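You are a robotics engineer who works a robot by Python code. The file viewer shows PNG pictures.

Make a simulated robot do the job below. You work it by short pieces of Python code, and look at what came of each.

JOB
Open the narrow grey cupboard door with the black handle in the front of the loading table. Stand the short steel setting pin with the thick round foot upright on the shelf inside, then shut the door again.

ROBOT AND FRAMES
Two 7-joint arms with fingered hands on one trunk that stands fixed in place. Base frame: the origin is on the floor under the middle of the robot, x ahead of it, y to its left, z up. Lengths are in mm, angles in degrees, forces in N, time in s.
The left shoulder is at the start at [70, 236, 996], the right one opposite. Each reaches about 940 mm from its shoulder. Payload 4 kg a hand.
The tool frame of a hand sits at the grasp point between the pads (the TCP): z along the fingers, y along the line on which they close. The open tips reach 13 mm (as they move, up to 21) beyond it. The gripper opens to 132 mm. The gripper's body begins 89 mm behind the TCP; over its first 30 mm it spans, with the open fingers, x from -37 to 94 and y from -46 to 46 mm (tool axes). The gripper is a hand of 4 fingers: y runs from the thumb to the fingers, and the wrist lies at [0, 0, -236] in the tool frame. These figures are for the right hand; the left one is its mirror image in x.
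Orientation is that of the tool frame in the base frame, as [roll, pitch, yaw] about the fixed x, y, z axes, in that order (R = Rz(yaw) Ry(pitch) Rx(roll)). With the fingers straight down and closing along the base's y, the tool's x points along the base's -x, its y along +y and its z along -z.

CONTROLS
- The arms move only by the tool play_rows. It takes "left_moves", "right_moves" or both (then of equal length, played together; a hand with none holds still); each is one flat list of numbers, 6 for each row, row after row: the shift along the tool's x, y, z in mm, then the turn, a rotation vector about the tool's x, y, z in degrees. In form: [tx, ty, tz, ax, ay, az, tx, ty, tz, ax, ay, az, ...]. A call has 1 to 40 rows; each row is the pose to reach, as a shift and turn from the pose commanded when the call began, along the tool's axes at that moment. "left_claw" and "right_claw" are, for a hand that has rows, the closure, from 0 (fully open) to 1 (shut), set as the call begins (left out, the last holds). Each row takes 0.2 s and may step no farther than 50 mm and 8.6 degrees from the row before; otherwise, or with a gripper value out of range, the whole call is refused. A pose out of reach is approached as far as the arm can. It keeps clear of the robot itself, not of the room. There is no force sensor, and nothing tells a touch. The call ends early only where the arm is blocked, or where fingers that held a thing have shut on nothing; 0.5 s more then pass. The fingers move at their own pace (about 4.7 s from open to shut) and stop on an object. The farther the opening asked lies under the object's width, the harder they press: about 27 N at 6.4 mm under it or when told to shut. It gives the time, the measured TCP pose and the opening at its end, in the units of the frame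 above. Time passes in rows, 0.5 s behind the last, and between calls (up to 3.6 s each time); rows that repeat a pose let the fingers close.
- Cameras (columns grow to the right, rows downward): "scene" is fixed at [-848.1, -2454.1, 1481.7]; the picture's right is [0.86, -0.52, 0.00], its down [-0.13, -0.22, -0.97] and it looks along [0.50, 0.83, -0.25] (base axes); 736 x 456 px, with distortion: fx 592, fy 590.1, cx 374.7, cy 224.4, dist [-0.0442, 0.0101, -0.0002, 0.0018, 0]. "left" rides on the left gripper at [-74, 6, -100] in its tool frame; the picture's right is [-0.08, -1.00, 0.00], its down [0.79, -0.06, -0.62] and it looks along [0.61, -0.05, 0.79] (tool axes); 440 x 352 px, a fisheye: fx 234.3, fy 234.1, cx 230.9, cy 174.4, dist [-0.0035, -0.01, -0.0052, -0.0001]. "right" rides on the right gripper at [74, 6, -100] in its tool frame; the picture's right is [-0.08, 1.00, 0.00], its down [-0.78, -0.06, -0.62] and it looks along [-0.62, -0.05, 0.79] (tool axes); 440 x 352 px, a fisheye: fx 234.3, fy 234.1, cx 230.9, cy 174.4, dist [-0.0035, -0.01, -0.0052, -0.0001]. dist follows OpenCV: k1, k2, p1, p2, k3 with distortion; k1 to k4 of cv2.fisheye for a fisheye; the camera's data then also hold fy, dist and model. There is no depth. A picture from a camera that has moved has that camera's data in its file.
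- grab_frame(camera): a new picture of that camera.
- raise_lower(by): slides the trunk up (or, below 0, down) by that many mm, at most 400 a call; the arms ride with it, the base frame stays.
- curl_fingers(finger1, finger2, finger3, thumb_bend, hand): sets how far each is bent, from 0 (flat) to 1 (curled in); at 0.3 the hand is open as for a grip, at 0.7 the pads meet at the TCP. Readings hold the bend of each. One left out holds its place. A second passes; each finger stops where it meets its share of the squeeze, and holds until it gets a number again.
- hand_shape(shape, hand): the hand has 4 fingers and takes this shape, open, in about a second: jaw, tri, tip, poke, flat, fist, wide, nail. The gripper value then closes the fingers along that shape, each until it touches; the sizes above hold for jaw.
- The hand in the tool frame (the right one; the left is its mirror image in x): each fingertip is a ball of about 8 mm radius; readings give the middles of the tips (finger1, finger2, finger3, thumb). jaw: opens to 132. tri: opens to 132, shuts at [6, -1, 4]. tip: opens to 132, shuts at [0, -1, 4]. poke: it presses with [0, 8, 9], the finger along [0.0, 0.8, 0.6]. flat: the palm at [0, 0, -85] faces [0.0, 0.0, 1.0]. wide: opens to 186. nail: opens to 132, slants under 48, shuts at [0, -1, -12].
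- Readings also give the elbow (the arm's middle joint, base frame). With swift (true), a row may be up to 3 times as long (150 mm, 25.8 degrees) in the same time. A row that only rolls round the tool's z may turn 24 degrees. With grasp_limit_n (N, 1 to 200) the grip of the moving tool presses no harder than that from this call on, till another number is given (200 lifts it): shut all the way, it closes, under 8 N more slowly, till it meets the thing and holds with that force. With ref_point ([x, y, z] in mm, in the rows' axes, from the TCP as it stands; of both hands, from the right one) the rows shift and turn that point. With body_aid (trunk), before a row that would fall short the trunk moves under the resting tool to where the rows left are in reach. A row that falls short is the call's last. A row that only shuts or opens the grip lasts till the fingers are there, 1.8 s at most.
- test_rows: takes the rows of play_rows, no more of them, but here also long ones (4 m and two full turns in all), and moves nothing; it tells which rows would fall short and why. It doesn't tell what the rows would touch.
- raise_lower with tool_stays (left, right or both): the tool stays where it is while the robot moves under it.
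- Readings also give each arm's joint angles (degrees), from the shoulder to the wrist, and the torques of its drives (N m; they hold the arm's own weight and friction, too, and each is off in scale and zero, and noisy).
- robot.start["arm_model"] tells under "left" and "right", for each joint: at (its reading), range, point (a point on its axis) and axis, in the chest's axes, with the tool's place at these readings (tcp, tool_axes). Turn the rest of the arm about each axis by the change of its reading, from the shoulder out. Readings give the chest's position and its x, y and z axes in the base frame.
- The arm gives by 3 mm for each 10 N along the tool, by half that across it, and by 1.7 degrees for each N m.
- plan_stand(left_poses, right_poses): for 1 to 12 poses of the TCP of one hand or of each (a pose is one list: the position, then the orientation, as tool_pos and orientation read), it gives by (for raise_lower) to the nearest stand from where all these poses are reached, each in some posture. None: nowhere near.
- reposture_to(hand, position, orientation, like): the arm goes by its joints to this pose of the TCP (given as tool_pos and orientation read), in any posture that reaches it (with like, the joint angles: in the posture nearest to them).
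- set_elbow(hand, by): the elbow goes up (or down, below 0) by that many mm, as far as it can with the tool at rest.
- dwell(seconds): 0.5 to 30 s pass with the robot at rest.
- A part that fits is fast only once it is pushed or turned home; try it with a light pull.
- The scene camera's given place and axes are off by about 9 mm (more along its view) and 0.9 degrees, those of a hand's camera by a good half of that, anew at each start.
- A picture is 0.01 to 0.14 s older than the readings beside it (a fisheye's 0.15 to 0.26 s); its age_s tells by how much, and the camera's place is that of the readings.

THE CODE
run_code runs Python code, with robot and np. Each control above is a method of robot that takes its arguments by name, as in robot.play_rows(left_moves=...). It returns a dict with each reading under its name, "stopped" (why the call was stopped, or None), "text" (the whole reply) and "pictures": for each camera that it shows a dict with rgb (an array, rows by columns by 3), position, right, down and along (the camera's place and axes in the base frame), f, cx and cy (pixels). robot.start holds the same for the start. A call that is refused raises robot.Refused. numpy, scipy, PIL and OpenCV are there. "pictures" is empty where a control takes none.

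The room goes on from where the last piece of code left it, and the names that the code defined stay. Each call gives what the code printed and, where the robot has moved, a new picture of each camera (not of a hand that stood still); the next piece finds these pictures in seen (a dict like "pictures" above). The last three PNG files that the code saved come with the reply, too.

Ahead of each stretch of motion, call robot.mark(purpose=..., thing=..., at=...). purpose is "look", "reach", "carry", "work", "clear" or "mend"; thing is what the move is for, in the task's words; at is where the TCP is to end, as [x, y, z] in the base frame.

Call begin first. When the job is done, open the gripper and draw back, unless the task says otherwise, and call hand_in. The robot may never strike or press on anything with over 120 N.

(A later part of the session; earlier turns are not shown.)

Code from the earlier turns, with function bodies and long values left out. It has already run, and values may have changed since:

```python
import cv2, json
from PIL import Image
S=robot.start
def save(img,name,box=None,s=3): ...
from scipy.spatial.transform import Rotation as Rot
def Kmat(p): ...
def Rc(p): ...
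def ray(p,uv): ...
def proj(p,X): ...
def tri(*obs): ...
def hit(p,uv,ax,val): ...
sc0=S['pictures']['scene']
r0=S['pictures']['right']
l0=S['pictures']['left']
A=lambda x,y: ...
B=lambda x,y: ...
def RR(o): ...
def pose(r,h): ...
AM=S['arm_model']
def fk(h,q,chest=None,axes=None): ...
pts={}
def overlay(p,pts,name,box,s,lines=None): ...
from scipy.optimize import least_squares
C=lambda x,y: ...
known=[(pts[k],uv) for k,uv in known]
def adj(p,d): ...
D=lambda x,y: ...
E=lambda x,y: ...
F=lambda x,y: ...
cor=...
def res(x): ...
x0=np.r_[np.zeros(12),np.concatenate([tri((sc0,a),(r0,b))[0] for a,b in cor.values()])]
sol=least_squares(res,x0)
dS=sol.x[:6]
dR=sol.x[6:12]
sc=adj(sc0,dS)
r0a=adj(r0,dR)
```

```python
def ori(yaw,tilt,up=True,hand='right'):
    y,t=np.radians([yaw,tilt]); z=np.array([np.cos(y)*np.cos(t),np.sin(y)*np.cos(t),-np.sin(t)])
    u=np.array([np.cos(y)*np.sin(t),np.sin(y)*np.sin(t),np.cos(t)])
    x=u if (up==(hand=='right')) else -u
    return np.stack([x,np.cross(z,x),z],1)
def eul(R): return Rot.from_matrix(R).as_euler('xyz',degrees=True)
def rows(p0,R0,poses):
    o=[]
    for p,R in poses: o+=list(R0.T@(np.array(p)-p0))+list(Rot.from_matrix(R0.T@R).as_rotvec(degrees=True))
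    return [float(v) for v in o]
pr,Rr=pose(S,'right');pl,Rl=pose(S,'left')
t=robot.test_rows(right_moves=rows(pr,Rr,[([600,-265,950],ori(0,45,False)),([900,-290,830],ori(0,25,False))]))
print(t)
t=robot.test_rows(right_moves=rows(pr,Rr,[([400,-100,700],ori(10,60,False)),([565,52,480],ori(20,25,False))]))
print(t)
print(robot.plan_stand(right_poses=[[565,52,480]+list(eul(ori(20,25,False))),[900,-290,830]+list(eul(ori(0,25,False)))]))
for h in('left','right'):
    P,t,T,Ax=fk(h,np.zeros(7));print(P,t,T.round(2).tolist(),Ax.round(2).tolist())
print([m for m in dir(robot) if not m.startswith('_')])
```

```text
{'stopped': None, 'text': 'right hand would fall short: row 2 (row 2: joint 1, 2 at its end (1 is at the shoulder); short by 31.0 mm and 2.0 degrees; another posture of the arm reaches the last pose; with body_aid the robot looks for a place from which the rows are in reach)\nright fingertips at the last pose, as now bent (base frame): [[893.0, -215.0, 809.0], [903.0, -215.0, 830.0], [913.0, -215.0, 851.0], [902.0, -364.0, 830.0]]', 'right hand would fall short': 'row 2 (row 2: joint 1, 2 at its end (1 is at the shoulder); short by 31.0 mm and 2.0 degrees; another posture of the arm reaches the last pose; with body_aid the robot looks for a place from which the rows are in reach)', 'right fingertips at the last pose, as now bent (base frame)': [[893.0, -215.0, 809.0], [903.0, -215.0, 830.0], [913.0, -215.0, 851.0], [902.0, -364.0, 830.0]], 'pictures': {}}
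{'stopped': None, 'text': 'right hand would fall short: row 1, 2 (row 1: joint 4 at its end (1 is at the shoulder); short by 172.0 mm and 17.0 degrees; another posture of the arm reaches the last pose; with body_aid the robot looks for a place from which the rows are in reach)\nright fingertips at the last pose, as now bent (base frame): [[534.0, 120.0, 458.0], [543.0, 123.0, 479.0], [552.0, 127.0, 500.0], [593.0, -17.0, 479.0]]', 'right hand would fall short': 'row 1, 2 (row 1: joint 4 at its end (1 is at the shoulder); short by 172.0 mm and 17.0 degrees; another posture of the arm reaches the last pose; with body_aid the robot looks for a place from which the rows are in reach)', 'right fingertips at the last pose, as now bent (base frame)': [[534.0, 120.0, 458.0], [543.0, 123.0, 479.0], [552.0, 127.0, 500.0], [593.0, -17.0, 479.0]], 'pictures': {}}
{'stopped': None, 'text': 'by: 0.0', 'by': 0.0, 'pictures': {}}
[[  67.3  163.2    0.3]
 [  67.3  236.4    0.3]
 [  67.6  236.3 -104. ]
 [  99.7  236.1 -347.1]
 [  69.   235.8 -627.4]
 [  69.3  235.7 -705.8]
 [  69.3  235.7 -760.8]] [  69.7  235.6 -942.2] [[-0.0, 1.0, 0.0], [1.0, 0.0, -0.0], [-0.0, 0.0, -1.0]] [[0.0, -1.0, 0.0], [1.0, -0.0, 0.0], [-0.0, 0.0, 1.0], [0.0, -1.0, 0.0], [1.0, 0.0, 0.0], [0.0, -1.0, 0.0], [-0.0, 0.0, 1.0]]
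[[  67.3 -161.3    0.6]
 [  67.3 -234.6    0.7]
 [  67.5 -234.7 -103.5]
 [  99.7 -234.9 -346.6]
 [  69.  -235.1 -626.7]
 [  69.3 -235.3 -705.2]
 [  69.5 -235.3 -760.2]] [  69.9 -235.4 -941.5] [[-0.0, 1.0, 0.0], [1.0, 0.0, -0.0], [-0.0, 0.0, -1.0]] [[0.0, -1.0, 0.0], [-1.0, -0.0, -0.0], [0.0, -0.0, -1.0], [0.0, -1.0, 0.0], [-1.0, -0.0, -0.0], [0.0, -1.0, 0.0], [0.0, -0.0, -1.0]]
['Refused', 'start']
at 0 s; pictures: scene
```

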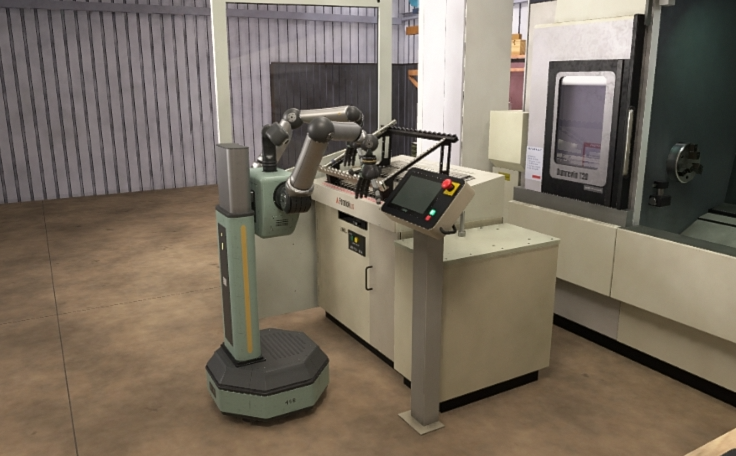

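```python
Z={h:fk(h,np.zeros(7)) for h in('left','right')}
def rod(a,t):
    K=np.array([[0,-a[2],a[1]],[a[2],0,-a[0]],[-a[1],a[0],0]]);return np.eye(3)+np.sin(t)*K+(1-np.cos(t))*K@K
def orth(M):
    u,s,v=np.linalg.svd(M);return u@v
Z={h:(z[0],z[1],orth(z[2]),z[3]/np.linalg.norm(z[3],axis=1)[:,None]) for h,z in Z.items()}
def FK(q,zt,h='right'):
    P0,t0,T0,A0=Z[h];R=np.eye(3);p=P0[0]+np.array([3,0,zt]);P=[];Ax=[]
    for i in range(7):
        P.append(p);Ax.append(R@A0[i]);R=R@rod(A0[i],np.radians(q[i]))
        p=p+R@((P0[i+1] if i<6 else t0)-P0[i])
    return np.array(P),p,R@T0,np.array(Ax)
LIM=np.array(AM['right']['range'])
def IK(q,p,R,zt,h='right',n=30,W=None):
    q=np.array(q,float)
    for it in range(n):
        P,t,T,Ax=FK(q,zt,h);e=np.r_[(p-t)/1000,Rot.from_matrix(R@T.T).as_rotvec()*0.3]
        if np.linalg.norm(e)<1e-4:break
        J=np.r_[np.cross(Ax,t-P).T/1000,Ax.T*0.3];free=np.ones(7) if W is None else np.array(W,float)
        for k in range(3):
            Jf=J*free;dq=np.degrees(free*(Jf.T@np.linalg.solve(Jf@Jf.T+1e-5*np.eye(6),e)))
            bad=((q<=LIM[:,0])&(dq<0))|((q>=LIM[:,1])&(dq>0))
            if not bad.any():break
            free[bad]=0
        dq*=min(1,15/max(1e-9,abs(dq).max()));q=np.clip(q+dq,LIM[:,0],LIM[:,1])
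    return q,np.linalg.norm(e)*1000
def sdbox(X,c,hs,R=np.eye(3)):
    d=abs((X-c)@R)-hs;return np.linalg.norm(np.maximum(d,0),axis=1)+np.minimum(d.max(1),0)
def bx(lo,hi): lo,hi=np.array(lo,float),np.array(hi,float);return((lo+hi)/2,(hi-lo)/2,np.eye(3))
Rz=lambda a:rod([0,0,1],np.radians(a));Ry=lambda a:rod([0,1,0],np.radians(a))
Rcn=Ry(-47)
OBS={'cab':bx([576,-565,0],[1270,-194,740]),'apron':bx([586,-187,772],[1250,750,880]),'table':(np.array([920,280,885.]),np.array([335,467,50.]),Ry(-10)),
'rack':bx([555,-135,900],[1150,650,1010]),'frontL':bx([603,88,0],[1250,750,775]),'console':(np.array([415,-550,930])+Rcn@np.array([122,0,-58]),np.array([125,208,60.]),Rcn),'post':bx([455,-605,0],[545,-485,900]),
'base':bx([-300,-300,0],[290,300,260]),'chest':bx([-90,-130,810],[150,130,1090])}
HINGE=np.array([603,-185,0.])
def doorobs(th): 
    R=Rz(th);return {'door':(HINGE+R@np.array([10,137,430]),np.array([10,137,342.]),R),'handle':(HINGE+R@np.array([-21,237,479]),np.array([21,4,65.]),R)}
def spheres(q,zt,w=60,h='right'):
    P,t,T,Ax=FK(q,zt,h);o=[]
    for s in np.linspace(0.3,1,5):o.append(('up',P[2]+(P[3]-P[2])*s,46))
    o.append(('elbow',P[3],52))
    for s in np.linspace(0.1,1,10):o.append(('fore',P[3]+(P[4]-P[3])*s,43))
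    o+= [('w',(P[4]+P[5])/2,36),('wrist',P[5],40),('w',P[6],32)]
    m=1 if h=='right' else -1
    for n_,v,r in [('w',(0,0,-150),33),('palm',(0,10,-112),40),('palm',(0,-10,-112),40),('cam',(m*76,6,-102),21),('cam',(m*50,6,-105),18)]: o.append((n_,t+T@np.array(v),r))
    for x in(-23,23):
        for y,z in[(w/2+8,5),(w/2*0.7+28,-25),(w/2*0.4+40,-55)]:o.append(('fing',t+T@np.array([x,y,z]),10))
    for y,z in[(w/2+10,5),(w/2*0.7+28,-25),(w/2*0.4+40,-55)]:o.append(('thumb',t+T@np.array([0,-y,z]),10))
    return [a[0] for a in o],np.array([a[1] for a in o]),np.array([a[2] for a in o])
def clear(q,zt,th=0,w=60,skip=(),k=2):
    N,X,r=spheres(q,zt,w);o=[]
    for nm,b in {**OBS,**doorobs(th)}.items():
        d=sdbox(X,*b)-r
        if nm in skip: d=np.where([n in('fing','thumb') for n in N],999,d)
        i=d.argmin();o.append((int(d[i]),nm,N[i]))
    return sorted(o)[:k]
qr=np.array(S['right_joint angles']);print(FK(qr,995.7)[1],clear(qr,996,0,132))
rng=np.random.default_rng(0)
def family(p,R,zt,th=0,skip=(),n=40):
    o=[]
    for i in range(n):
        q,e=IK(rng.uniform([-60,-20,-90,20,-50,-50,-170],[90,100,90,130,50,50,170]),np.array(p,float),R,zt,n=60)
        if e<0.2:o.append(q)
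    o.sort(key=lambda q:q[1]);last=None
    for q in o:
        if last is None or abs(q-last).max()>15: print('  ',q.round(),FK(q,zt)[0][3].round(),clear(q,zt,th,30,skip));last=q
def hpos(th,z=480): return HINGE+Rz(th)@np.array([-30,237,z])
for th,yaw,tilt in[(0,15,15),(95,70,15)]:
    print('door',th);family(hpos(th),ori(yaw,tilt),996,th,('door','handle'))
print('pin');family([900,-290,820],ori(-5,8),996,95)
# finger geometry from the picture
rt=dict(r0a);rt['position']=Rr.T@(r0a['position']-pr)
for k in('right','down','along'):rt[k]=Rr.T@r0a[k]
print([hit(rt,B(*u),0,33) for u in[(1218,515),(1158,385)]],hit(rt,B(1105,365),0,23),[hit(rt,B(*u),0,11) for u in[(290,685),(296,548)]],hit(rt,B(337,518),0,0))
```

```text
[ 386.2 -288.8  979.9] [(39, 'console', 'thumb'), (147, 'post', 'thumb')]
door 0
   [-13. -23.  -8.  80.  -4.   2.  64.] [ 32. -95. 679.] [(-24, 'chest', 'up'), (23, 'frontL', 'thumb')]
   [ -9. -12. -24.  79.  11.   1.  78.] [  45. -150.  659.] [(13, 'chest', 'up'), (23, 'frontL', 'thumb')]
   [ -3.  -2. -40.  78.  25.  -2.  92.] [  77. -202.  650.] [(23, 'frontL', 'thumb'), (46, 'chest', 'up')]
   [  5.   5. -56.  77.  37.  -8. 105.] [ 118. -239.  651.] [(23, 'frontL', 'thumb'), (54, 'handle', 'cam')]
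   [ 15.  10. -74.  75.  47. -16. 118.] [ 171. -266.  664.] [(23, 'frontL', 'thumb'), (54, 'handle', 'cam')]
door 95
   [-12.  30.  12.  75. -84.  19.  74.] [  39. -414.  699.] [(54, 'handle', 'cam'), (83, 'door', 'cam')]
   [-15.  41.  -3.  80. -66.  32.  83.] [  34. -461.  734.] [(54, 'handle', 'cam'), (83, 'door', 'cam')]
   [-14.  50. -16.  84. -49.  40.  92.] [  43. -495.  766.] [(54, 'handle', 'cam'), (83, 'door', 'cam')]
   [ -8.  60. -38.  87. -23.  46. 107.] [  69. -527.  807.] [(54, 'handle', 'cam'), (83, 'door', 'cam')]
   [  8.  66. -66.  88.   1.  47. 121.] [ 105. -542.  835.] [(54, 'handle', 'cam'), (83, 'door', 'cam')]
   [ 27.  67. -96.  88.  21.  46. 133.] [ 142. -543.  850.] [(54, 'handle', 'cam'), (82, 'door', 'cam')]
pin
   [ 51. -22.  44.  70.  -4. -29.  45.] [ 342. -123.  808.] [(-2, 'apron', 'fore'), (-1, 'table', 'fore')]
   [104. -20. 143.  70.  -7. -37. -44.] [ 400. -133. 1050.] [(1, 'apron', 'fore'), (2, 'table', 'fore')]
   [ 45. -14.  27.  70.  -2. -29.  62.] [ 331. -164.  777.] [(-27, 'door', 'fore'), (9, 'apron', 'fore')]
   [ 41.  -3.   9.  70.   1. -29.  81.] [ 323. -222.  757.] [(-36, 'door', 'elbow'), (26, 'apron', 'fore')]
   [ 41.  10.  -9.  70.   4. -29. 102.] [ 320. -288.  759.] [(28, 'door', 'elbow'), (35, 'console', 'fore')]
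   [ 49.  27. -39.  70.   7. -32. 134.] [ 327. -376.  807.] [(-11, 'console', 'fore'), (42, 'apron', 'thumb')]
   [ 103.   28. -141.   70.    4.  -39. -138.] [ 383. -381. 1045.] [(-49, 'console', 'fore'), (42, 'apron', 'thumb')]
   [ 54.  32. -51.  70.   8. -33. 144.] [ 331. -397.  832.] [(-26, 'console', 'fore'), (42, 'apron', 'thumb')]
   [  98.   32. -130.   70.    6.  -39. -149.] [ 376. -401. 1019.] [(-59, 'console', 'fore'), (42, 'apron', 'thumb')]
   [ 57.  34. -58.  70.   8. -33. 150.] [ 335. -407.  848.] [(-35, 'console', 'fore'), (42, 'apron', 'thumb')]
   [  90.   36. -115.   70.    7.  -38. -163.] [ 367. -418.  984.] [(-71, 'console', 'fore'), (42, 'apron', 'thumb')]
[array([ 33. ,  53.9, -56.3]), array([ 33. ,  63.3, -27.9])] [23.  71.2 -1.5] [array([ 11. , -55.1, -53.4]), array([ 11. , -68.1, -24.4])] [  0.  -74.9  -1.4]
at 0 s; pictures: none, as the robot has not moved
```

```python
Rpre=ori(15,15); ppre=hpos(0)-Rpre[:,2]*110
qg,e=IK([-10,10,-40,90,30,0,95],ppre,Rpre,996);print(qg,e,ppre)
path=[]
for s in np.linspace(0,1,16):
    q=qr+(qg-qr)*s;P,t,T,_=FK(q,996);path.append((t,T));print(round(s,2),t.round(),T[:,2].round(2).tolist(),P[3].round(),clear(q,996,0,132))
print(robot.test_rows(right_moves=rows(pr,Rr,path[1:]))['text'])
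```

```text
[-16.4   7.5 -46.3  97.9  32.1  -4.1  88.9] 5.4743054538354316e-05 [470.4  24.5 508.5]
0.0 [ 386. -289.  980.] [0.0, -0.0, -1.0] [ 103. -419. 1291.] [(39, 'console', 'thumb'), (147, 'post', 'thumb')]
0.07 [ 415. -297.  956.] [0.05, 0.18, -0.98] [ 108. -466. 1255.] [(-5, 'console', 'thumb'), (117, 'post', 'thumb')]
0.13 [ 443. -302.  929.] [0.11, 0.36, -0.93] [ 112. -506. 1212.] [(-22, 'console', 'thumb'), (99, 'post', 'thumb')]
0.2 [ 469. -306.  899.] [0.18, 0.51, -0.84] [ 113. -538. 1163.] [(-26, 'console', 'palm'), (86, 'post', 'thumb')]
0.27 [ 493. -307.  867.] [0.26, 0.64, -0.73] [ 111. -562. 1109.] [(-68, 'console', 'palm'), (68, 'post', 'palm')]
0.33 [ 513. -306.  832.] [0.34, 0.72, -0.6] [ 108. -577. 1052.] [(-68, 'console', 'palm'), (31, 'post', 'w')]
0.4 [ 530. -301.  794.] [0.43, 0.77, -0.47] [ 102. -582.  994.] [(-36, 'console', 'palm'), (-12, 'post', 'wrist')]
0.47 [ 543. -292.  753.] [0.52, 0.78, -0.35] [  93. -577.  935.] [(-3, 'post', 'wrist'), (7, 'console', 'palm')]
0.53 [ 551. -278.  710.] [0.62, 0.75, -0.24] [  83. -563.  879.] [(17, 'post', 'wrist'), (19, 'cab', 'fing')]
0.6 [ 553. -258.  667.] [0.7, 0.69, -0.16] [  70. -539.  827.] [(-29, 'cab', 'fing'), (52, 'post', 'wrist')]
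0.67 [ 550. -230.  625.] [0.78, 0.62, -0.11] [  57. -507.  779.] [(-31, 'cab', 'fing'), (53, 'door', 'fing')]
0.73 [ 542. -194.  586.] [0.84, 0.53, -0.09] [  43. -467.  738.] [(-20, 'cab', 'fing'), (37, 'door', 'fing')]
0.8 [ 529. -149.  552.] [0.89, 0.44, -0.1] [  29. -421.  705.] [(-2, 'cab', 'fing'), (31, 'door', 'fing')]
0.87 [512. -97. 526.] [0.92, 0.36, -0.13] [  16. -370.  680.] [(30, 'cab', 'fing'), (47, 'door', 'fing')]
0.93 [492. -38. 511.] [0.94, 0.3, -0.19] [   4. -315.  664.] [(68, 'door', 'fing'), (80, 'handle', 'thumb')]
1.0 [470.  24. 508.] [0.93, 0.25, -0.26] [  -6. -257.  657.] [(75, 'chest', 'up'), (93, 'door', 'fing')]
right hand would fall short: row 9, 10, 11, 12, 13, 14, 15 (row 9: joint 1 at its end (1 is at the shoulder); short by 38.0 mm and 9.0 degrees; another posture of the arm reaches the last pose; with body_aid the robot looks for a place from which the rows are in reach)
right fingertips at the last pose, as now bent (base frame): [[499.0, -44.0, 530.0], [493.0, -46.0, 508.0], [487.0, -47.0, 486.0], [453.0, 98.0, 508.0]]
at 0 s; pictures: scene
```

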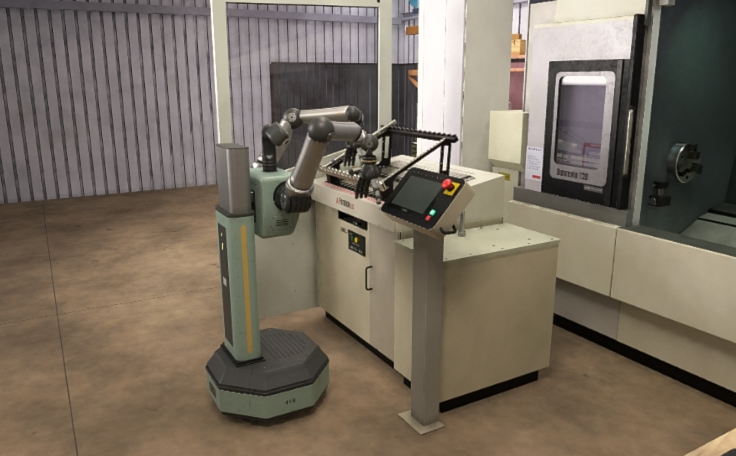

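```python
def sim(q,path,zt,th=0,w=132,skip=(),show=1,W=None):
    Q=[]
    for i,(p,R) in enumerate(path):
        q,e=IK(q,np.array(p,float),R,zt,W=W);Q.append(q)
        if show and (i%show==0 or i==len(path)-1): print(i,np.array(p).round(),q.round(),round(e,1),FK(q,zt)[0][3].round(),clear(q,zt,th[i] if np.ndim(th) else th,w,skip))
    return Q
_=sim(qr,path,996,show=2)
from scipy.optimize import minimize
def bez(c,s):
    from math import comb
    n=len(c)-1;return sum(comb(n,i)*(1-s)**(n-i)*s**i*np.array(c[i],float) for i in range(n+1))
def alld(q,zt,th,w):
    N,X,r=spheres(q,zt,w);return np.array([(sdbox(X,*b)-r).min() for b in {**OBS,**doorobs(th)}.values()])
def rs(x):
    c=[qr,x[:7],x[7:14],qg];o=[];last=None
    for s in np.linspace(0,1,17):
        q=bez(c,s);P,t,T,_=FK(q,996);o+=list(np.maximum(0,min(75,40+s*300)-alld(q,996,0,132))*1.5)
        o+=list(np.maximum(0,q-(LIM[:,1]-8))*10)+list(np.maximum(0,LIM[:,0]+8-q)*10)
        if last: o+=list(t-last[1])+list(2*(q-last[0]))+list(3*Rot.from_matrix(T@last[2].T).as_rotvec(degrees=True))
        last=(q,t,T)
    return np.array(o)
so=least_squares(rs,np.r_[qr+(qg-qr)/3+[0,0,0,30,0,20,0],qr+(qg-qr)*2/3+[0,0,0,30,0,20,0]],max_nfev=40)
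path=[]
for s in np.linspace(0,1,27):
    q=bez([qr,so.x[:7],so.x[7:],qg],s);P,t,T,_=FK(q,996);path.append((t,T))
    print(q.round(),t.round(),T[:,2].round(2).tolist(),P[3].round(),clear(q,996,0,132))
print(robot.test_rows(right_moves=rows(pr,Rr,path[1:]))['text'])
_=sim(qr,path,996,show=3)
```

```text
0 [ 386. -289.  980.] [ -1. 145.  28. 121. -68.  56.  58.] 0.0 [ 103. -419. 1291.] [(39, 'console', 'thumb'), (147, 'post', 'thumb')]
2 [ 443. -302.  929.] [ -5. 125.  22. 117. -59.  48.  61.] 0.0 [ 117. -513. 1201.] [(-22, 'console', 'thumb'), (99, 'post', 'thumb')]
4 [ 493. -307.  867.] [ -9. 104.  16. 114. -48.  39.  64.] 0.0 [ 115. -569. 1086.] [(-68, 'console', 'palm'), (68, 'post', 'palm')]
6 [ 530. -301.  794.] [-18.  90.   9. 112. -28.  32.  70.] 0.0 [ 101. -582.  992.] [(-36, 'console', 'palm'), (-12, 'post', 'wrist')]
8 [ 551. -278.  710.] [-66. 107.  15. 108.  34.  21.  96.] 0.0 [ 183. -564. 1014.] [(17, 'post', 'wrist'), (19, 'cab', 'fing')]
10 [ 550. -230.  625.] [-66. 114.  -1. 110.  64.  13. 111.] 146.0 [ 209. -553. 1025.] [(25, 'console', 'fing'), (42, 'cab', 'fing')]
12 [ 529. -149.  552.] [-66. 104.  -3. 119.  64.   8. 110.] 269.9 [ 157. -572. 1002.] [(27, 'console', 'fing'), (43, 'cab', 'fing')]
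14 [492. -38. 511.] [-66. 109.  -5. 131.  77.  -7. 104.] 431.1 [ 182. -565. 1013.] [(-11, 'console', 'fing'), (74, 'cab', 'thumb')]
15 [470.  24. 508.] [-66. 106.  -6. 137.  77. -14.  97.] 496.4 [ 165. -570. 1005.] [(-11, 'console', 'fing'), (86, 'cab', 'thumb')]
[ -1. 145.  28. 121. -68.  56.  58.] [ 386. -289.  980.] [0.0, -0.0, -1.0] [ 103. -419. 1291.] [(39, 'console', 'thumb'), (147, 'post', 'thumb')]
[ -3. 135.  33. 124. -71.  57.  64.] [ 365. -273.  961.] [-0.04, 0.13, -0.99] [ 111. -467. 1254.] [(43, 'console', 'thumb'), (162, 'post', 'thumb')]
[ -6. 126.  37. 127. -73.  57.  69.] [ 348. -263.  944.] [-0.08, 0.24, -0.97] [ 116. -506. 1211.] [(62, 'console', 'thumb'), (174, 'chest', 'cam')]
[ -8. 117.  40. 130. -75.  56.  74.] [ 335. -257.  929.] [-0.1, 0.34, -0.93] [ 117. -536. 1166.] [(76, 'console', 'thumb'), (169, 'chest', 'cam')]
[-10. 108.  42. 132. -76.  54.  78.] [ 326. -251.  912.] [-0.11, 0.44, -0.89] [ 115. -558. 1120.] [(74, 'console', 'palm'), (166, 'chest', 'cam')]
[-12. 100.  43. 134. -76.  53.  81.] [ 319. -246.  895.] [-0.11, 0.53, -0.84] [ 110. -572. 1074.] [(63, 'console', 'palm'), (165, 'chest', 'cam')]
[-14.  93.  43. 136. -76.  51.  83.] [ 315. -240.  878.] [-0.11, 0.61, -0.79] [ 102. -580. 1030.] [(57, 'console', 'palm'), (163, 'chest', 'cam')]
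[-17.  86.  42. 137. -75.  48.  85.] [ 313. -232.  860.] [-0.09, 0.68, -0.72] [  92. -583.  988.] [(54, 'console', 'palm'), (160, 'post', 'wrist')]
[-19.  80.  41. 137. -74.  46.  87.] [ 313. -222.  843.] [-0.07, 0.75, -0.66] [  80. -580.  950.] [(55, 'console', 'palm'), (140, 'post', 'wrist')]
[-20.  74.  38. 137. -73.  43.  88.] [ 315. -212.  826.] [-0.04, 0.81, -0.59] [  66. -574.  915.] [(53, 'console', 'wrist'), (126, 'post', 'wrist')]
[-22.  68.  36. 137. -71.  39.  88.] [ 318. -199.  810.] [-0.01, 0.86, -0.51] [  52. -564.  883.] [(51, 'console', 'wrist'), (121, 'post', 'wrist')]
[-24.  63.  32. 137. -68.  36.  89.] [ 324. -186.  794.] [0.04, 0.9, -0.44] [  37. -551.  855.] [(62, 'console', 'wrist'), (125, 'post', 'wrist')]
[-25.  58.  28. 136. -65.  33.  89.] [ 331. -172.  778.] [0.09, 0.93, -0.36] [  22. -537.  830.] [(81, 'console', 'wrist'), (133, 'post', 'wrist')]
[-27.  53.  24. 135. -61.  29.  88.] [ 340. -157.  762.] [0.16, 0.94, -0.29] [   8. -521.  807.] [(106, 'console', 'wrist'), (140, 'chest', 'cam')]
[-28.  49.  19. 134. -57.  25.  88.] [ 351. -143.  746.] [0.23, 0.95, -0.22] [  -5. -504.  788.] [(132, 'console', 'fore'), (138, 'chest', 'cam')]
[-28.  45.  14. 132. -52.  22.  88.] [ 363. -129.  728.] [0.31, 0.94, -0.17] [ -17. -485.  770.] [(138, 'chest', 'cam'), (141, 'cab', 'fing')]
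[-29.  41.   9. 130. -47.  18.  87.] [ 376. -114.  709.] [0.39, 0.91, -0.12] [ -27. -466.  755.] [(132, 'cab', 'fing'), (135, 'apron', 'fing')]
[-29.  37.   3. 128. -41.  15.  86.] [ 388. -100.  688.] [0.47, 0.88, -0.09] [ -36. -447.  741.] [(124, 'cab', 'fing'), (133, 'apron', 'fing')]
[-29.  34.  -2. 125. -35.  12.  86.] [401. -86. 665.] [0.55, 0.83, -0.07] [ -43. -427.  729.] [(119, 'cab', 'fing'), (125, 'door', 'fing')]
[-29.  30.  -8. 123. -28.   9.  85.] [412. -71. 641.] [0.62, 0.78, -0.07] [ -48. -406.  717.] [(117, 'cab', 'fing'), (117, 'door', 'fing')]
[-28.  27. -14. 120. -21.   6.  85.] [422. -55. 615.] [0.69, 0.72, -0.09] [ -51. -386.  707.] [(111, 'door', 'fing'), (119, 'cab', 'fing')]
[-27.  24. -20. 117. -13.   3.  85.] [430. -39. 590.] [0.75, 0.65, -0.11] [ -51. -365.  697.] [(108, 'door', 'fing'), (125, 'cab', 'fing')]
[-26.  21. -26. 113.  -5.   1.  85.] [438. -23. 566.] [0.8, 0.58, -0.15] [ -48. -344.  687.] [(106, 'door', 'fing'), (117, 'chest', 'up')]
[-24.  17. -31. 110.   4.  -1.  85.] [445.  -7. 544.] [0.84, 0.51, -0.18] [ -42. -323.  679.] [(102, 'door', 'fing'), (106, 'chest', 'up')]
[-22.  14. -36. 106.  13.  -3.  86.] [452.   6. 526.] [0.87, 0.43, -0.22] [ -34. -301.  671.] [(96, 'chest', 'up'), (99, 'door', 'fing')]
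[-19.  11. -42. 102.  22.  -4.  87.] [460.  17. 514.] [0.91, 0.35, -0.25] [ -22. -280.  663.] [(85, 'chest', 'up'), (96, 'door', 'fing')]
[-16.   7. -46.  98.  32.  -4.  89.] [470.  24. 508.] [0.93, 0.25, -0.26] [  -6. -257.  657.] [(75, 'chest', 'up'), (93, 'door', 'fing')]
right hand would fall short: row 25 (row 25: the arm would meet the robot's body; short by 17.0 mm and 6.0 degrees; another posture of the arm reaches the last pose; with body_aid the robot looks for a place from which the rows are in reach)
right fingertips at the last pose, as now bent (base frame): [[499.0, -44.0, 530.0], [493.0, -46.0, 508.0], [487.0, -47.0, 486.0], [453.0, 98.0, 508.0]]
0 [ 386. -289.  980.] [ -1. 145.  28. 121. -68.  56.  58.] 0.0 [ 103. -419. 1291.] [(39, 'console', 'thumb'), (147, 'post', 'thumb')]
3 [ 335. -257.  929.] [  1. 123.  26. 131. -64.  58.  76.] 0.0 [  93. -519. 1198.] [(76, 'console', 'thumb'), (169, 'chest', 'cam')]
6 [ 315. -240.  878.] [ 10.  97.  15. 136. -71.  51.  84.] 0.0 [  91. -579. 1050.] [(57, 'console', 'palm'), (163, 'chest', 'cam')]
9 [ 315. -212.  826.] [ -6.  67.  30. 137. -83.  41.  87.] 0.0 [  85. -560.  872.] [(53, 'console', 'wrist'), (126, 'post', 'wrist')]
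12 [ 331. -172.  778.] [-16.  48.  29. 136. -79.  31.  87.] 0.0 [  36. -504.  778.] [(81, 'console', 'wrist'), (133, 'post', 'wrist')]
15 [ 363. -129.  728.] [-23.  32.  21. 131. -70.  19.  85.] 0.0 [ -14. -427.  718.] [(138, 'chest', 'cam'), (141, 'cab', 'fing')]
18 [401. -86. 665.] [-27.  15.  12. 124. -59.   7.  80.] 0.0 [ -55. -330.  686.] [(106, 'chest', 'up'), (119, 'cab', 'fing')]
21 [430. -39. 590.] [-31.  -2.   4. 115. -45.  -2.  72.] 0.0 [ -80. -224.  682.] [(52, 'chest', 'up'), (108, 'door', 'fing')]
24 [452.   6. 526.] [-33. -19.  -2. 105. -29.  -5.  62.] 0.0 [ -83. -121.  705.] [(-12, 'chest', 'up'), (99, 'door', 'fing')]
26 [470.  24. 508.] [-33. -23. -10.  99. -10.   0.  61.] 0.0 [-74. -94. 712.] [(-29, 'chest', 'up'), (93, 'door', 'fing')]
at 0 s; pictures: scene
```

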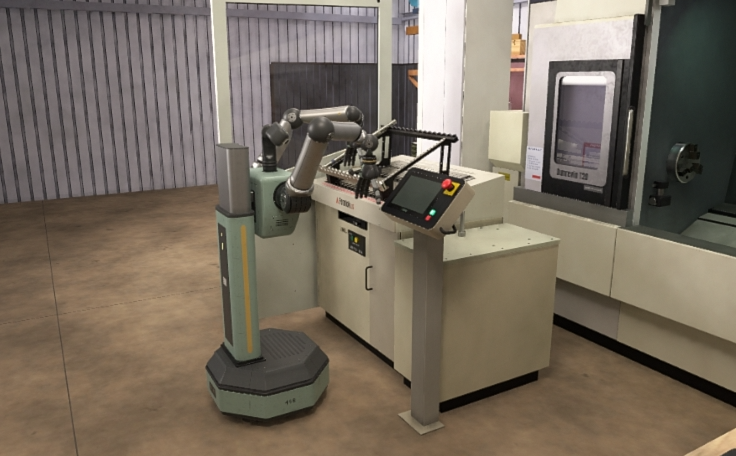

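```python
G=lambda x,y:((x+.5)/8+330-.5,(y+.5)/8-.5)
print('strip end',tri((sc,C(1085,830)),(l0,G(750,665))),'sticker',tri((r0a,B(982,735)),(l0,G(797,603))),'corner',tri((r0a,B(945,688)),(l0,G(805,772))))
print([hit(l0,B(605,80),2,z) for z in(960,980,1000)],[hit(l0,B(600,165),2,z) for z in(930,950,970)])
P1=path[1:18]
for k in range(6):
    Q=sim(qr+rng.normal(0,2,7),P1,996+rng.normal(0,15),show=0);print(Q[-1].round(),min(clear(q,996,0,100)[0] for q in Q))
Q=sim(qr,P1,996,show=0)
for s in np.linspace(0,1,7):
    q=Q[-1]+(qg-Q[-1])*s;print(FK(q,996)[1],clear(q,996,0,40))
def steps(p0,R0,P):
    L=[(p0,R0)]+list(P);return np.array([[np.linalg.norm(np.array(b[0])-a[0]),np.degrees(Rot.from_matrix(a[1].T@b[1]).magnitude())] for a,b in zip(L,L[1:])])
print(steps(pr,Rr,P1).T)
```

```text
strip end (array([602. , -38.7, 994. ]), array([7.5, 7.5])) sticker (array([ 616.1, -164.2,  888. ]), array([0.5, 0.5])) corner (array([ 583.3, -189.5,  880.3]), array([1.3, 1.3]))
[array([612.2, 150.4, 960. ]), array([612.9, 148.1, 980. ]), array([ 613.6,  145.7, 1000. ])] [array([582.8, 154.4, 930. ]), array([586. , 151.9, 950. ]), array([589.2, 149.5, 970. ])]
[-26.  21.  15. 127. -62.  11.  82.] (44, 'console', 'thumb')
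[-26.  21.  14. 126. -61.  11.  81.] (41, 'console', 'thumb')
[-26.  21.  15. 127. -62.  11.  82.] (43, 'console', 'thumb')
[-26.  21.  15. 127. -62.  11.  82.] (44, 'console', 'thumb')
[-26.  21.  12. 122. -61.  12.  78.] (40, 'console', 'thumb')
[-27.  22.  12. 124. -60.  12.  80.] (40, 'console', 'thumb')
[ 388.4 -100.2  688.1] [(123, 'chest', 'up'), (154, 'cab', 'fing')]
[437.7 -79.  678.6] [(115, 'chest', 'up'), (122, 'cab', 'fing')]
[475.2 -59.5 656.3] [(90, 'door', 'fing'), (107, 'chest', 'up')]
[498.2 -39.  623.3] [(72, 'door', 'fing'), (99, 'chest', 'up')]
[504.7 -16.9 584.1] [(70, 'door', 'fing'), (73, 'handle', 'thumb')]
[494.8   5.3 544.1] [(63, 'handle', 'thumb'), (80, 'door', 'fing')]
[470.4  24.5 508.5] [(75, 'chest', 'up'), (77, 'handle', 'fing')]
[[33.8 25.6 21.5 19.6 18.9 19.  19.3 19.8 20.3 20.9 21.5 22.3 23.2 24.4 25.6 27.  28.4]
 [ 8.   7.5  7.1  6.8  6.7  6.6  6.5  6.5  6.5  6.5  6.6  6.7  6.8  6.9  7.   7.1  7.2]]
at 0 s; pictures: none, as the robot has not moved
```

```python
cmd=[pr.copy(),Rr.copy()]
last=S
def status(r):
    print(r['stopped'],'t',r['time_s'],'pos',r['right_tool_pos'],'ori',r['right_orientation'],'w',r['right_gripper_width'],'\n q',r['right_joint angles'],'el',r['right_elbow'],'\n tq',r['right_joint torques'],'chest',r['chest position'],'left',r['left_tool_pos'],'\n tips',r['right_fingertips'],r['right_bend'])
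def play(P,**kw):
    global last
    r=robot.play_rows(right_moves=rows(cmd[0],cmd[1],P),**kw);last=r
    cmd[0],cmd[1]=np.array(P[-1][0],float),P[-1][1]
    p,R=pose(r,'right');status(r);print(' err',p-cmd[0],Rot.from_matrix(R@cmd[1].T).as_rotvec(degrees=True))
    return r
robot.mark(purpose='reach',thing='black handle of the narrow grey cupboard door',at=[572,52,480])
r=play(P1,right_claw=0.68)
print(r['text'])
```

```text
None t 4.5 pos [387.4, -102.4, 688.2] ori [99.9, -58.3, 143.4] w 42.9 
 q [-28.8, 31.3, 7.8, 128.2, -48.6, 13.6, 85.0] el [-44.1, -419.2, 721.3] 
 tq [1.7, 5.46, 4.43, 7.72, 0.93, 0.78, 0.05] chest [3.1, -0.1, 995.7] left [547.3, 121.0, 1057.4] 
 tips [[23.0, 29.0, 6.0], [0.4, 29.3, 5.7], [-23.8, 28.8, 5.1], [0.0, -31.2, 2.9]] [0.57, 0.57, 0.57, 0.57]
 err [-1.  -2.2  0.1] [ 0.   0.  -0.1]
time_s: 4.5
left_tool_pos: [547.3, 121.0, 1057.4]
left_orientation: [179.8, -0.2, 180.0]
left_gripper_width: 131.6
left_shape: jaw
left_bend: [0.3, 0.3, 0.3, 0.3]
left_fingertips: [[-22.3, 73.2, 5.6], [0.2, 74.2, 5.2], [22.6, 74.5, 5.2], [0.8, -76.5, 3.8]]
left_joint angles: [152.6, -2.3, -146.6, 67.4, -82.2, 76.9, -140.9]
left_joint torques: [19.21, 4.45, 1.51, -7.02, 0.01, -0.11, 0.09]
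left_elbow: [252.5, 204.7, 1290.0]
right_tool_pos: [387.4, -102.4, 688.2]
right_orientation: [99.9, -58.3, 143.4]
right_gripper_width: 42.9
right_shape: jaw
right_bend: [0.57, 0.57, 0.57, 0.57]
right_fingertips: [[23.0, 29.0, 6.0], [0.4, 29.3, 5.7], [-23.8, 28.8, 5.1], [0.0, -31.2, 2.9]]
right_joint angles: [-28.8, 31.3, 7.8, 128.2, -48.6, 13.6, 85.0]
right_joint torques: [1.7, 5.46, 4.43, 7.72, 0.93, 0.78, 0.05]
right_elbow: [-44.1, -419.2, 721.3]
right joints allow a turn about the tool's z of: [90.0, -260.0]
trunk travel left (down, up): [-475.0, 465.0]
chest position: [3.1, -0.1, 995.7]
chest axes: [[1.0, 0.0, -0.0021], [0.0, 1.0, 0.001], [0.0021, -0.001, 1.0]]
at 4 s; pictures: scene, right
```

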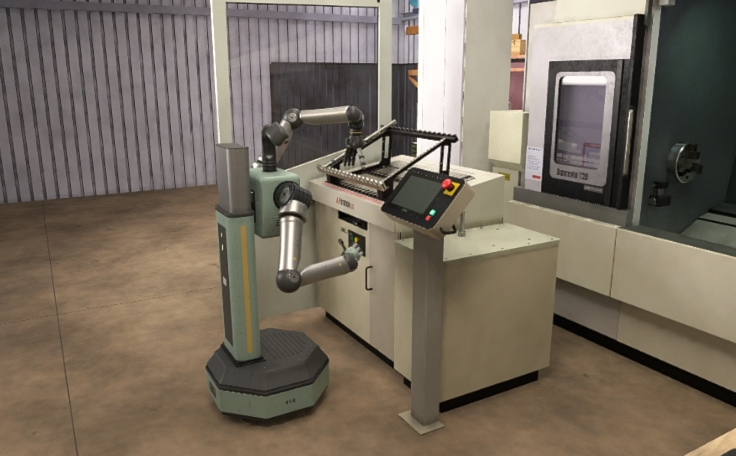

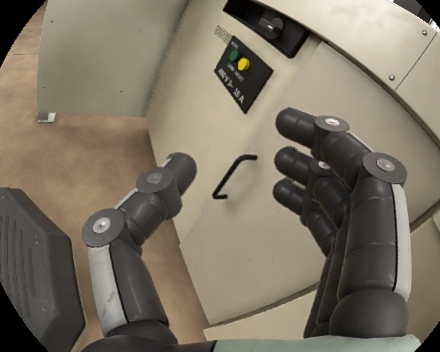

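```python
r1=robot.grab_frame(camera='right')['pictures']['right'];sc1=seen['scene'];R1=last
r1a=adj(r1,dR)
L=[([565,52,420],[565,52,538]),([565,52,420],[603,52,420]),([565,52,538],[603,52,538]),([603,89,90],[603,89,770]),([603,-185,90],[603,-185,770]),([576,-194,80],[576,-194,738])]
overlay(r1a,{},'a.png',None,3,L)
save(r1['rgb'],'b.png',(190,130,290,220),12)
save(r1['rgb'],'c.png',None,3)
```

```text
at 4 s; pictures: a.png, b.png, c.png
```

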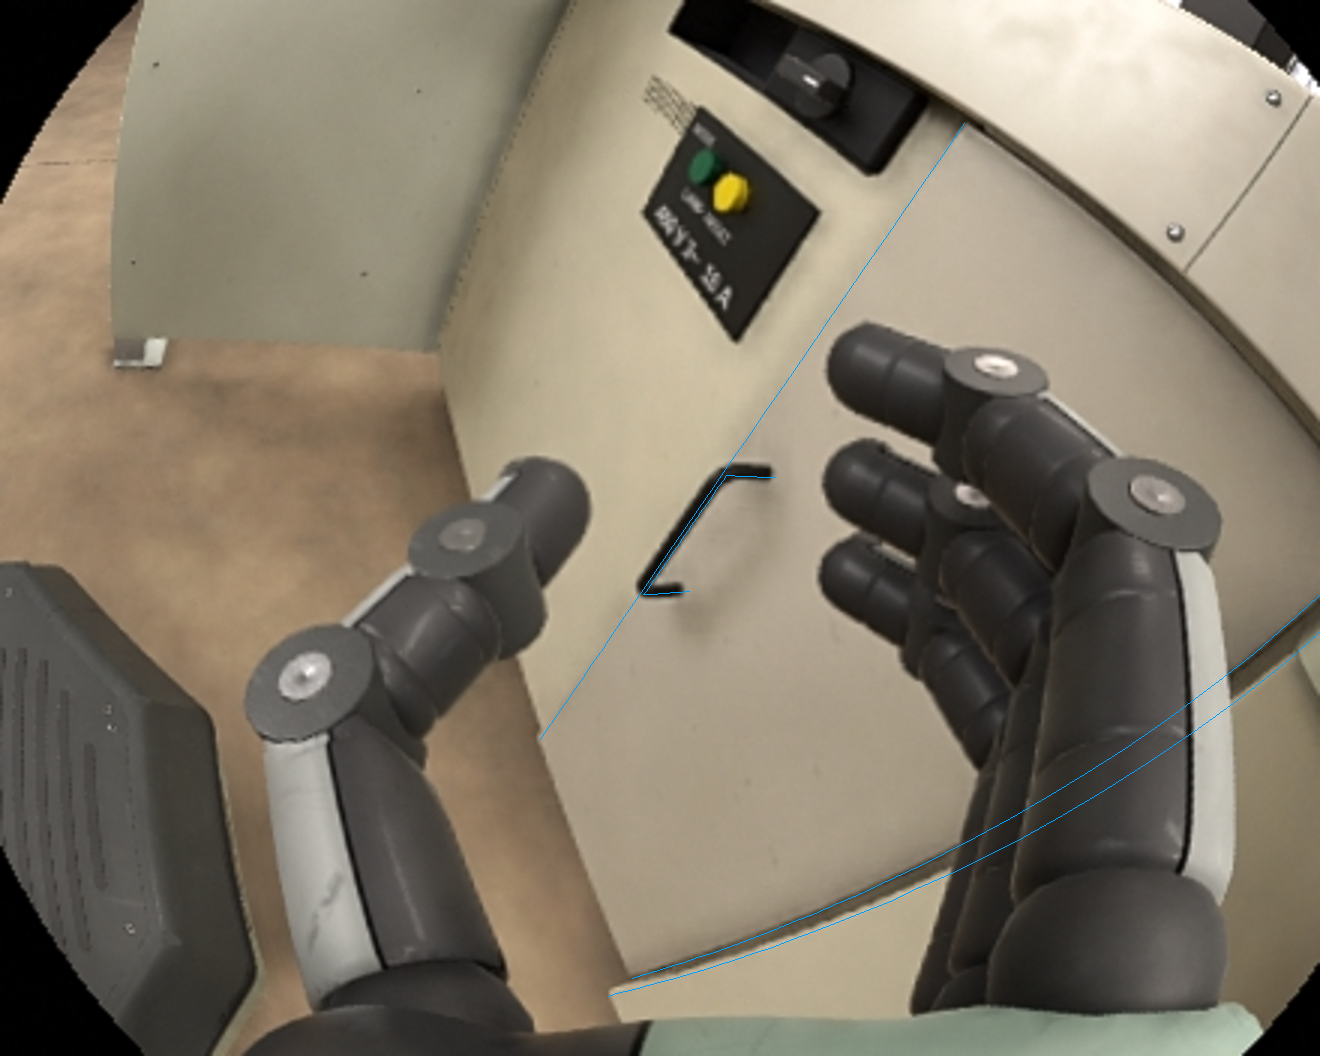

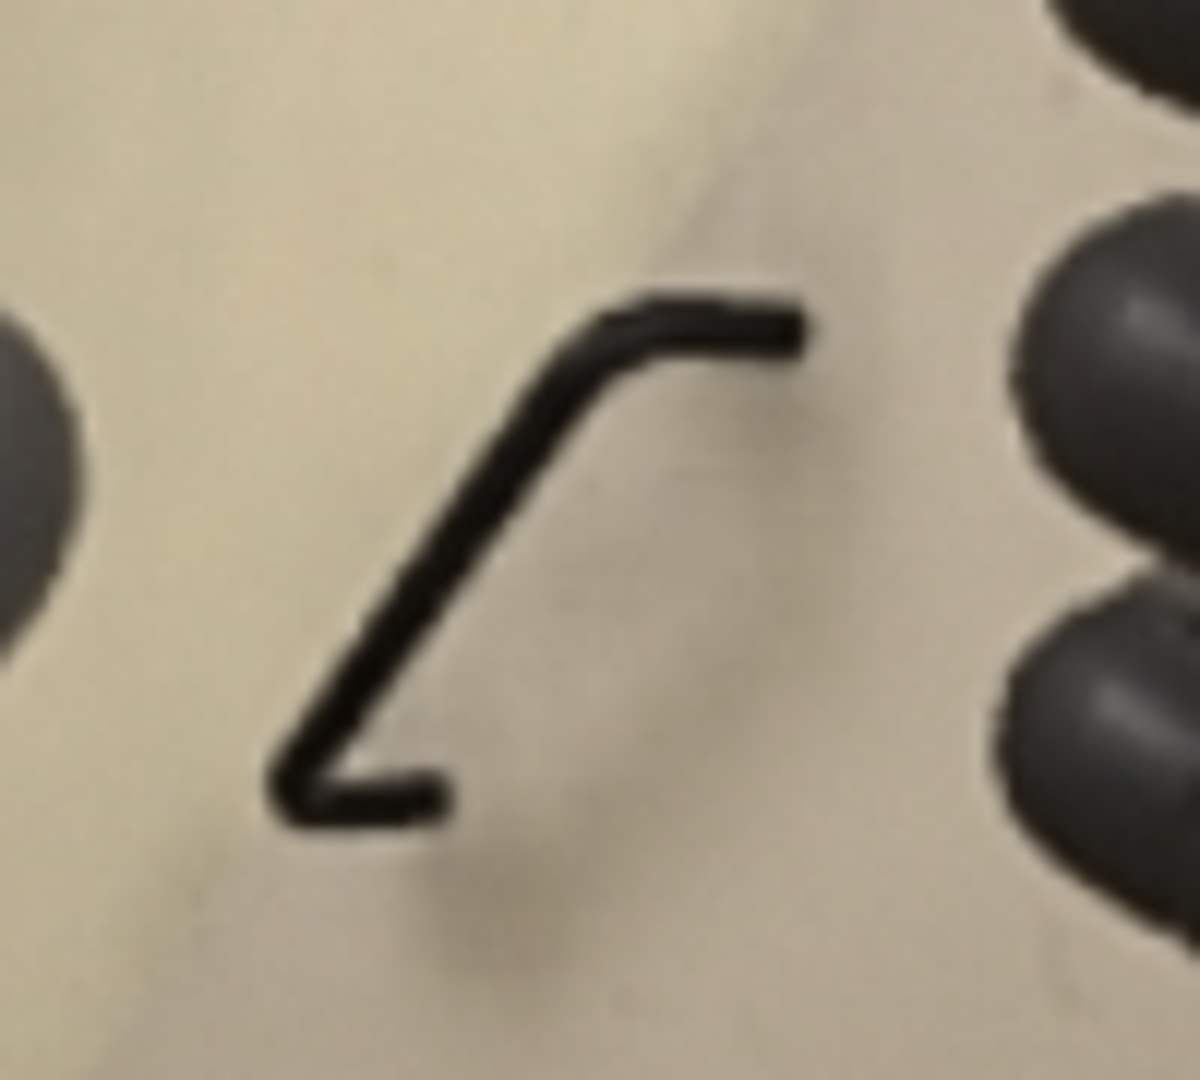

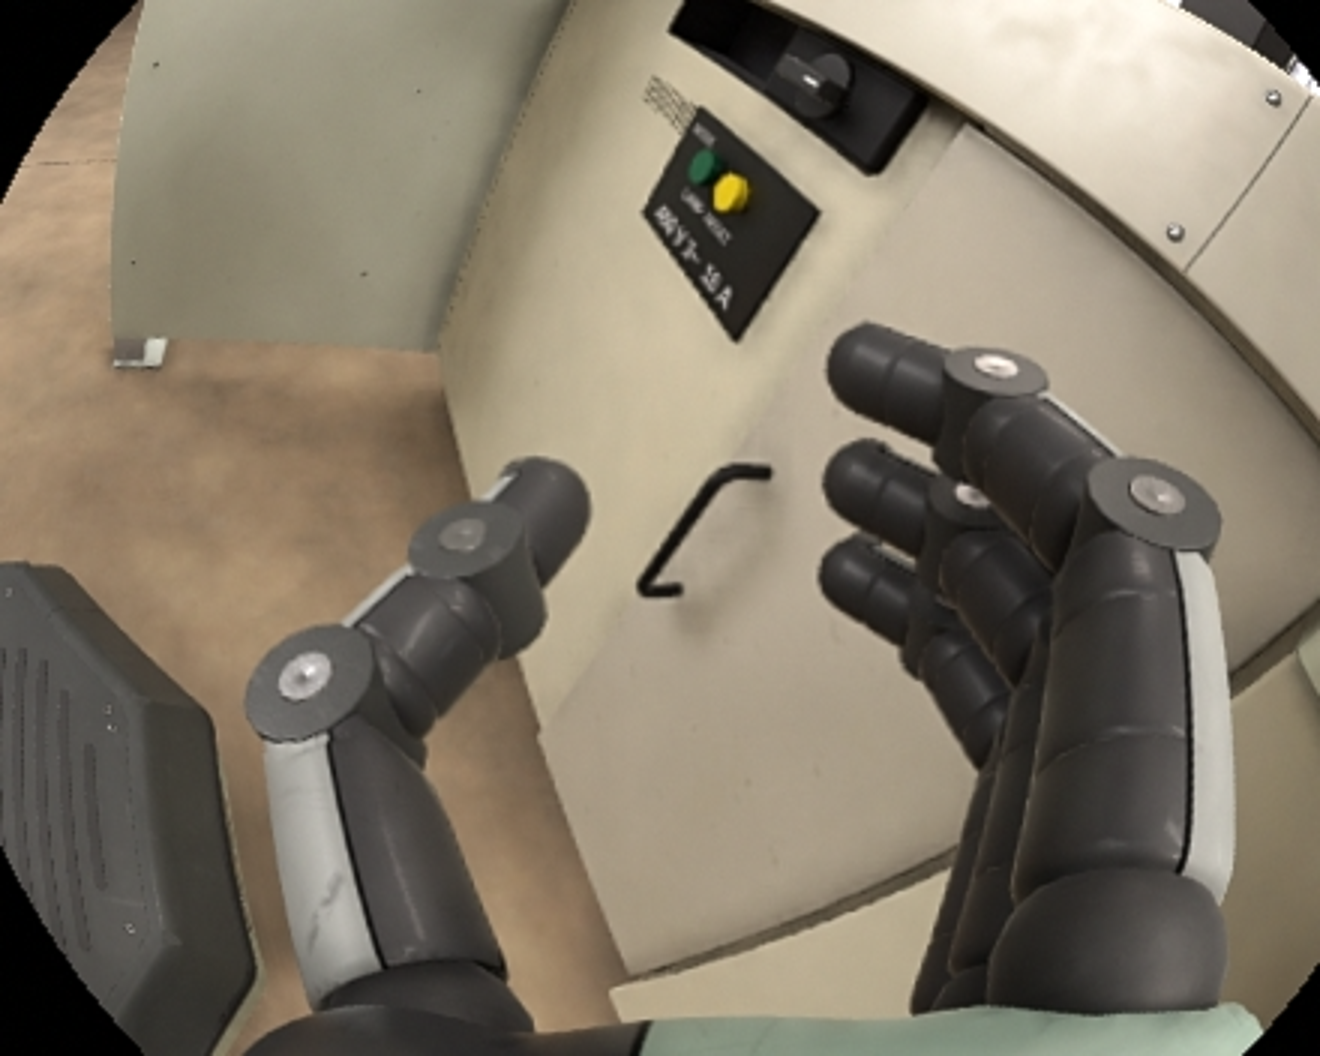

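```python
H=lambda x,y:((x+.5)/12+190-.5,(y+.5)/12+130-.5)
print('root top',tri((sc,D(228,537)),(r1a,H(795,330))),'root bot',tri((sc,D(228,692)),(r1a,H(440,797)),(r0a,B(1031,332))))
print('bar',hit(r1a,H(445,565),1,54),'door BR',hit(r1a,B(627,977),0,603),hit(r1a,B(940,852),0,603),hit(r1a,B(1300,610),0,603),'door TL',hit(r1a,B(965,125),0,603),hit(r1a,B(540,738),0,603))
print('cab bottom',tri((r1a,B(610,990)),(r0a,B(775,234)),(sc,A(616,1113))))
def interp(p0,R0,p1,R1,n,via=None,ease=False):
    rv=Rot.from_matrix(R0.T@R1).as_rotvec();o=[]
    for i in range(1,n+1):
        s=i/n
        if ease: s=0.5*s+0.5*(3*s*s-2*s**3)
        o.append((bez([p0]+(via or [])+[p1],s),R0@Rot.from_rotvec(rv*s).as_matrix()))
    return o
for yaw0 in(15,22):
    Rg=ori(yaw0,10);pg=np.array([565,54,480.])+Rg[:,2]*7
    P=interp(*cmd,pg-Rg[:,2]*65,Rg,9,via=[[430,-20,530]])+[(pg,Rg)]
    P+=[(hpos(t),ori(yaw0+t*(70-yaw0)/95,10)) for t in np.linspace(5,95,19)]
    print(robot.test_rows(right_moves=rows(*cmd,P))['text'])
_=sim(np.array(last['right_joint angles']),P[:10],996,w=43)
```

```text
root top (array([604.9,  59.6, 535. ]), array([0.5, 0.5])) root bot (array([600.8,  55. , 416.1]), array([1.2, 2.4, 1.7]))
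bar [562.3  54.  485.5] door BR [ 603.  -182.4   80.3] [ 603.  -183.5  510.3] [ 603.  -184.1  725.2] door TL [603.   87.8 769.2] [603.   89.9  90.3]
cab bottom (array([ 580.6, -192.1,   78.9]), array([2.7, 2.9, 0.4]))
every row is in reach
right fingertips at the last pose, as now bent (base frame): [[399.0, -237.0, 503.0], [398.0, -241.0, 480.0], [396.0, -244.0, 457.0], [340.0, -222.0, 480.0]]
every row is in reach
right fingertips at the last pose, as now bent (base frame): [[399.0, -237.0, 503.0], [398.0, -241.0, 480.0], [396.0, -244.0, 457.0], [340.0, -222.0, 480.0]]
0 [398. -83. 654.] [-29.  26.   3. 123. -45.  11.  81.] 0.0 [ -51. -387.  708.] [(136, 'chest', 'up'), (153, 'cab', 'fing')]
1 [409. -66. 624.] [-29.  20.  -1. 119. -42.   8.  78.] 0.0 [ -58. -355.  696.] [(120, 'chest', 'up'), (152, 'door', 'fing')]
2 [421. -50. 596.] [-28.  15.  -4. 114. -38.   7.  75.] 0.0 [ -61. -323.  686.] [(104, 'chest', 'up'), (142, 'door', 'fing')]
3 [433. -34. 571.] [-28.  10.  -6. 110. -34.   6.  73.] 0.0 [ -61. -291.  679.] [(88, 'chest', 'up'), (132, 'door', 'fing')]
4 [447. -20. 549.] [-27.   5.  -8. 105. -30.   6.  71.] 0.0 [ -58. -260.  673.] [(72, 'chest', 'up'), (117, 'handle', 'fing')]
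5 [462.  -6. 530.] [-26.  -0.  -9. 101. -26.   5.  70.] 0.0 [ -53. -229.  670.] [(56, 'chest', 'up'), (95, 'handle', 'fing')]
6 [478.   8. 514.] [-25.  -5. -10.  97. -22.   5.  69.] 0.0 [ -45. -198.  669.] [(38, 'chest', 'up'), (76, 'handle', 'fing')]
7 [494.  21. 500.] [-23. -10. -10.  93. -18.   5.  68.] 0.0 [ -34. -169.  671.] [(20, 'chest', 'up'), (57, 'handle', 'fing')]
8 [512.  33. 490.] [-21. -15.  -9.  89. -14.   5.  68.] 0.0 [ -21. -140.  674.] [(2, 'chest', 'up'), (39, 'handle', 'fing')]
9 [571.  57. 479.] [-10. -17.  -9.  77. -12.   6.  67.] 0.1 [  43. -128.  666.] [(-2, 'chest', 'up'), (2, 'door', 'fing')]
at 4 s; pictures: scene
```

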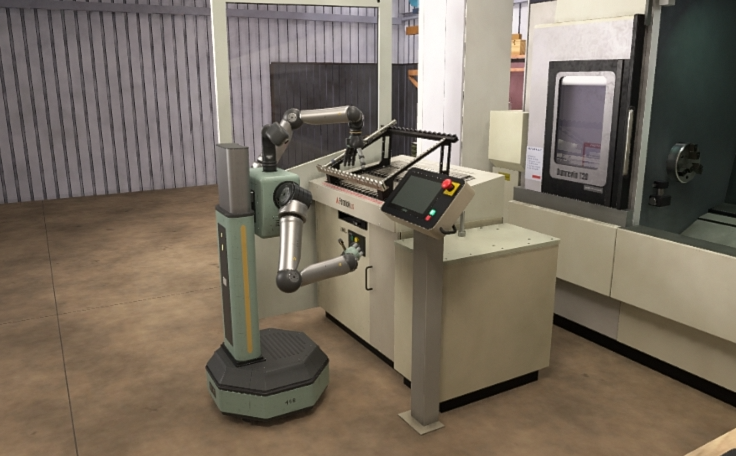

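```python
Rg=ori(15,10);pg=np.array([564,55,478.])+Rg[:,2]*7
P=interp(*cmd,pg-Rg[:,2]*65,Rg,10,via=[[430,-10,520]],ease=True)
print(steps(*cmd,P).T)
r=play(P)
r2=robot.grab_frame(camera='right')['pictures']['right'];r2a=adj(r2,dR);R2=last
L=[([564,55,418],[564,55,538]),([564,55,418],[603,55,418]),([564,55,538],[603,55,538]),([603,89,90],[603,89,770]),([603,-185,90],[603,-185,770])]
overlay(r2a,{},'a.png',None,3,L)
```

```text
[[24.5 32.  36.  36.9 35.4 32.2 28.  23.3 18.2 12.8]
 [ 3.8  5.2  6.3  7.   7.4  7.4  7.   6.3  5.2  3.8]]
None t 8.2 pos [508.1, 41.3, 488.5] ori [-179.4, -80.0, 14.9] w 42.6 
 q [-18.4, -7.0, -28.1, 87.0, 12.1, 9.0, 79.1] el [-12.1, -178.6, 662.5] 
 tq [2.85, -6.11, -2.57, 8.68, -0.45, 0.95, -0.01] chest [3.2, 1.4, 995.0] left [546.8, 123.7, 1057.4] 
 tips [[23.0, 29.0, 6.0], [0.4, 29.3, 5.7], [-23.8, 28.8, 5.1], [0.0, -31.2, 2.9]] [0.57, 0.57, 0.57, 0.57]
 err [-0.7  1.1  0.4] [0.1 0.  0.5]
at 8 s; pictures: scene, right, a.png
```

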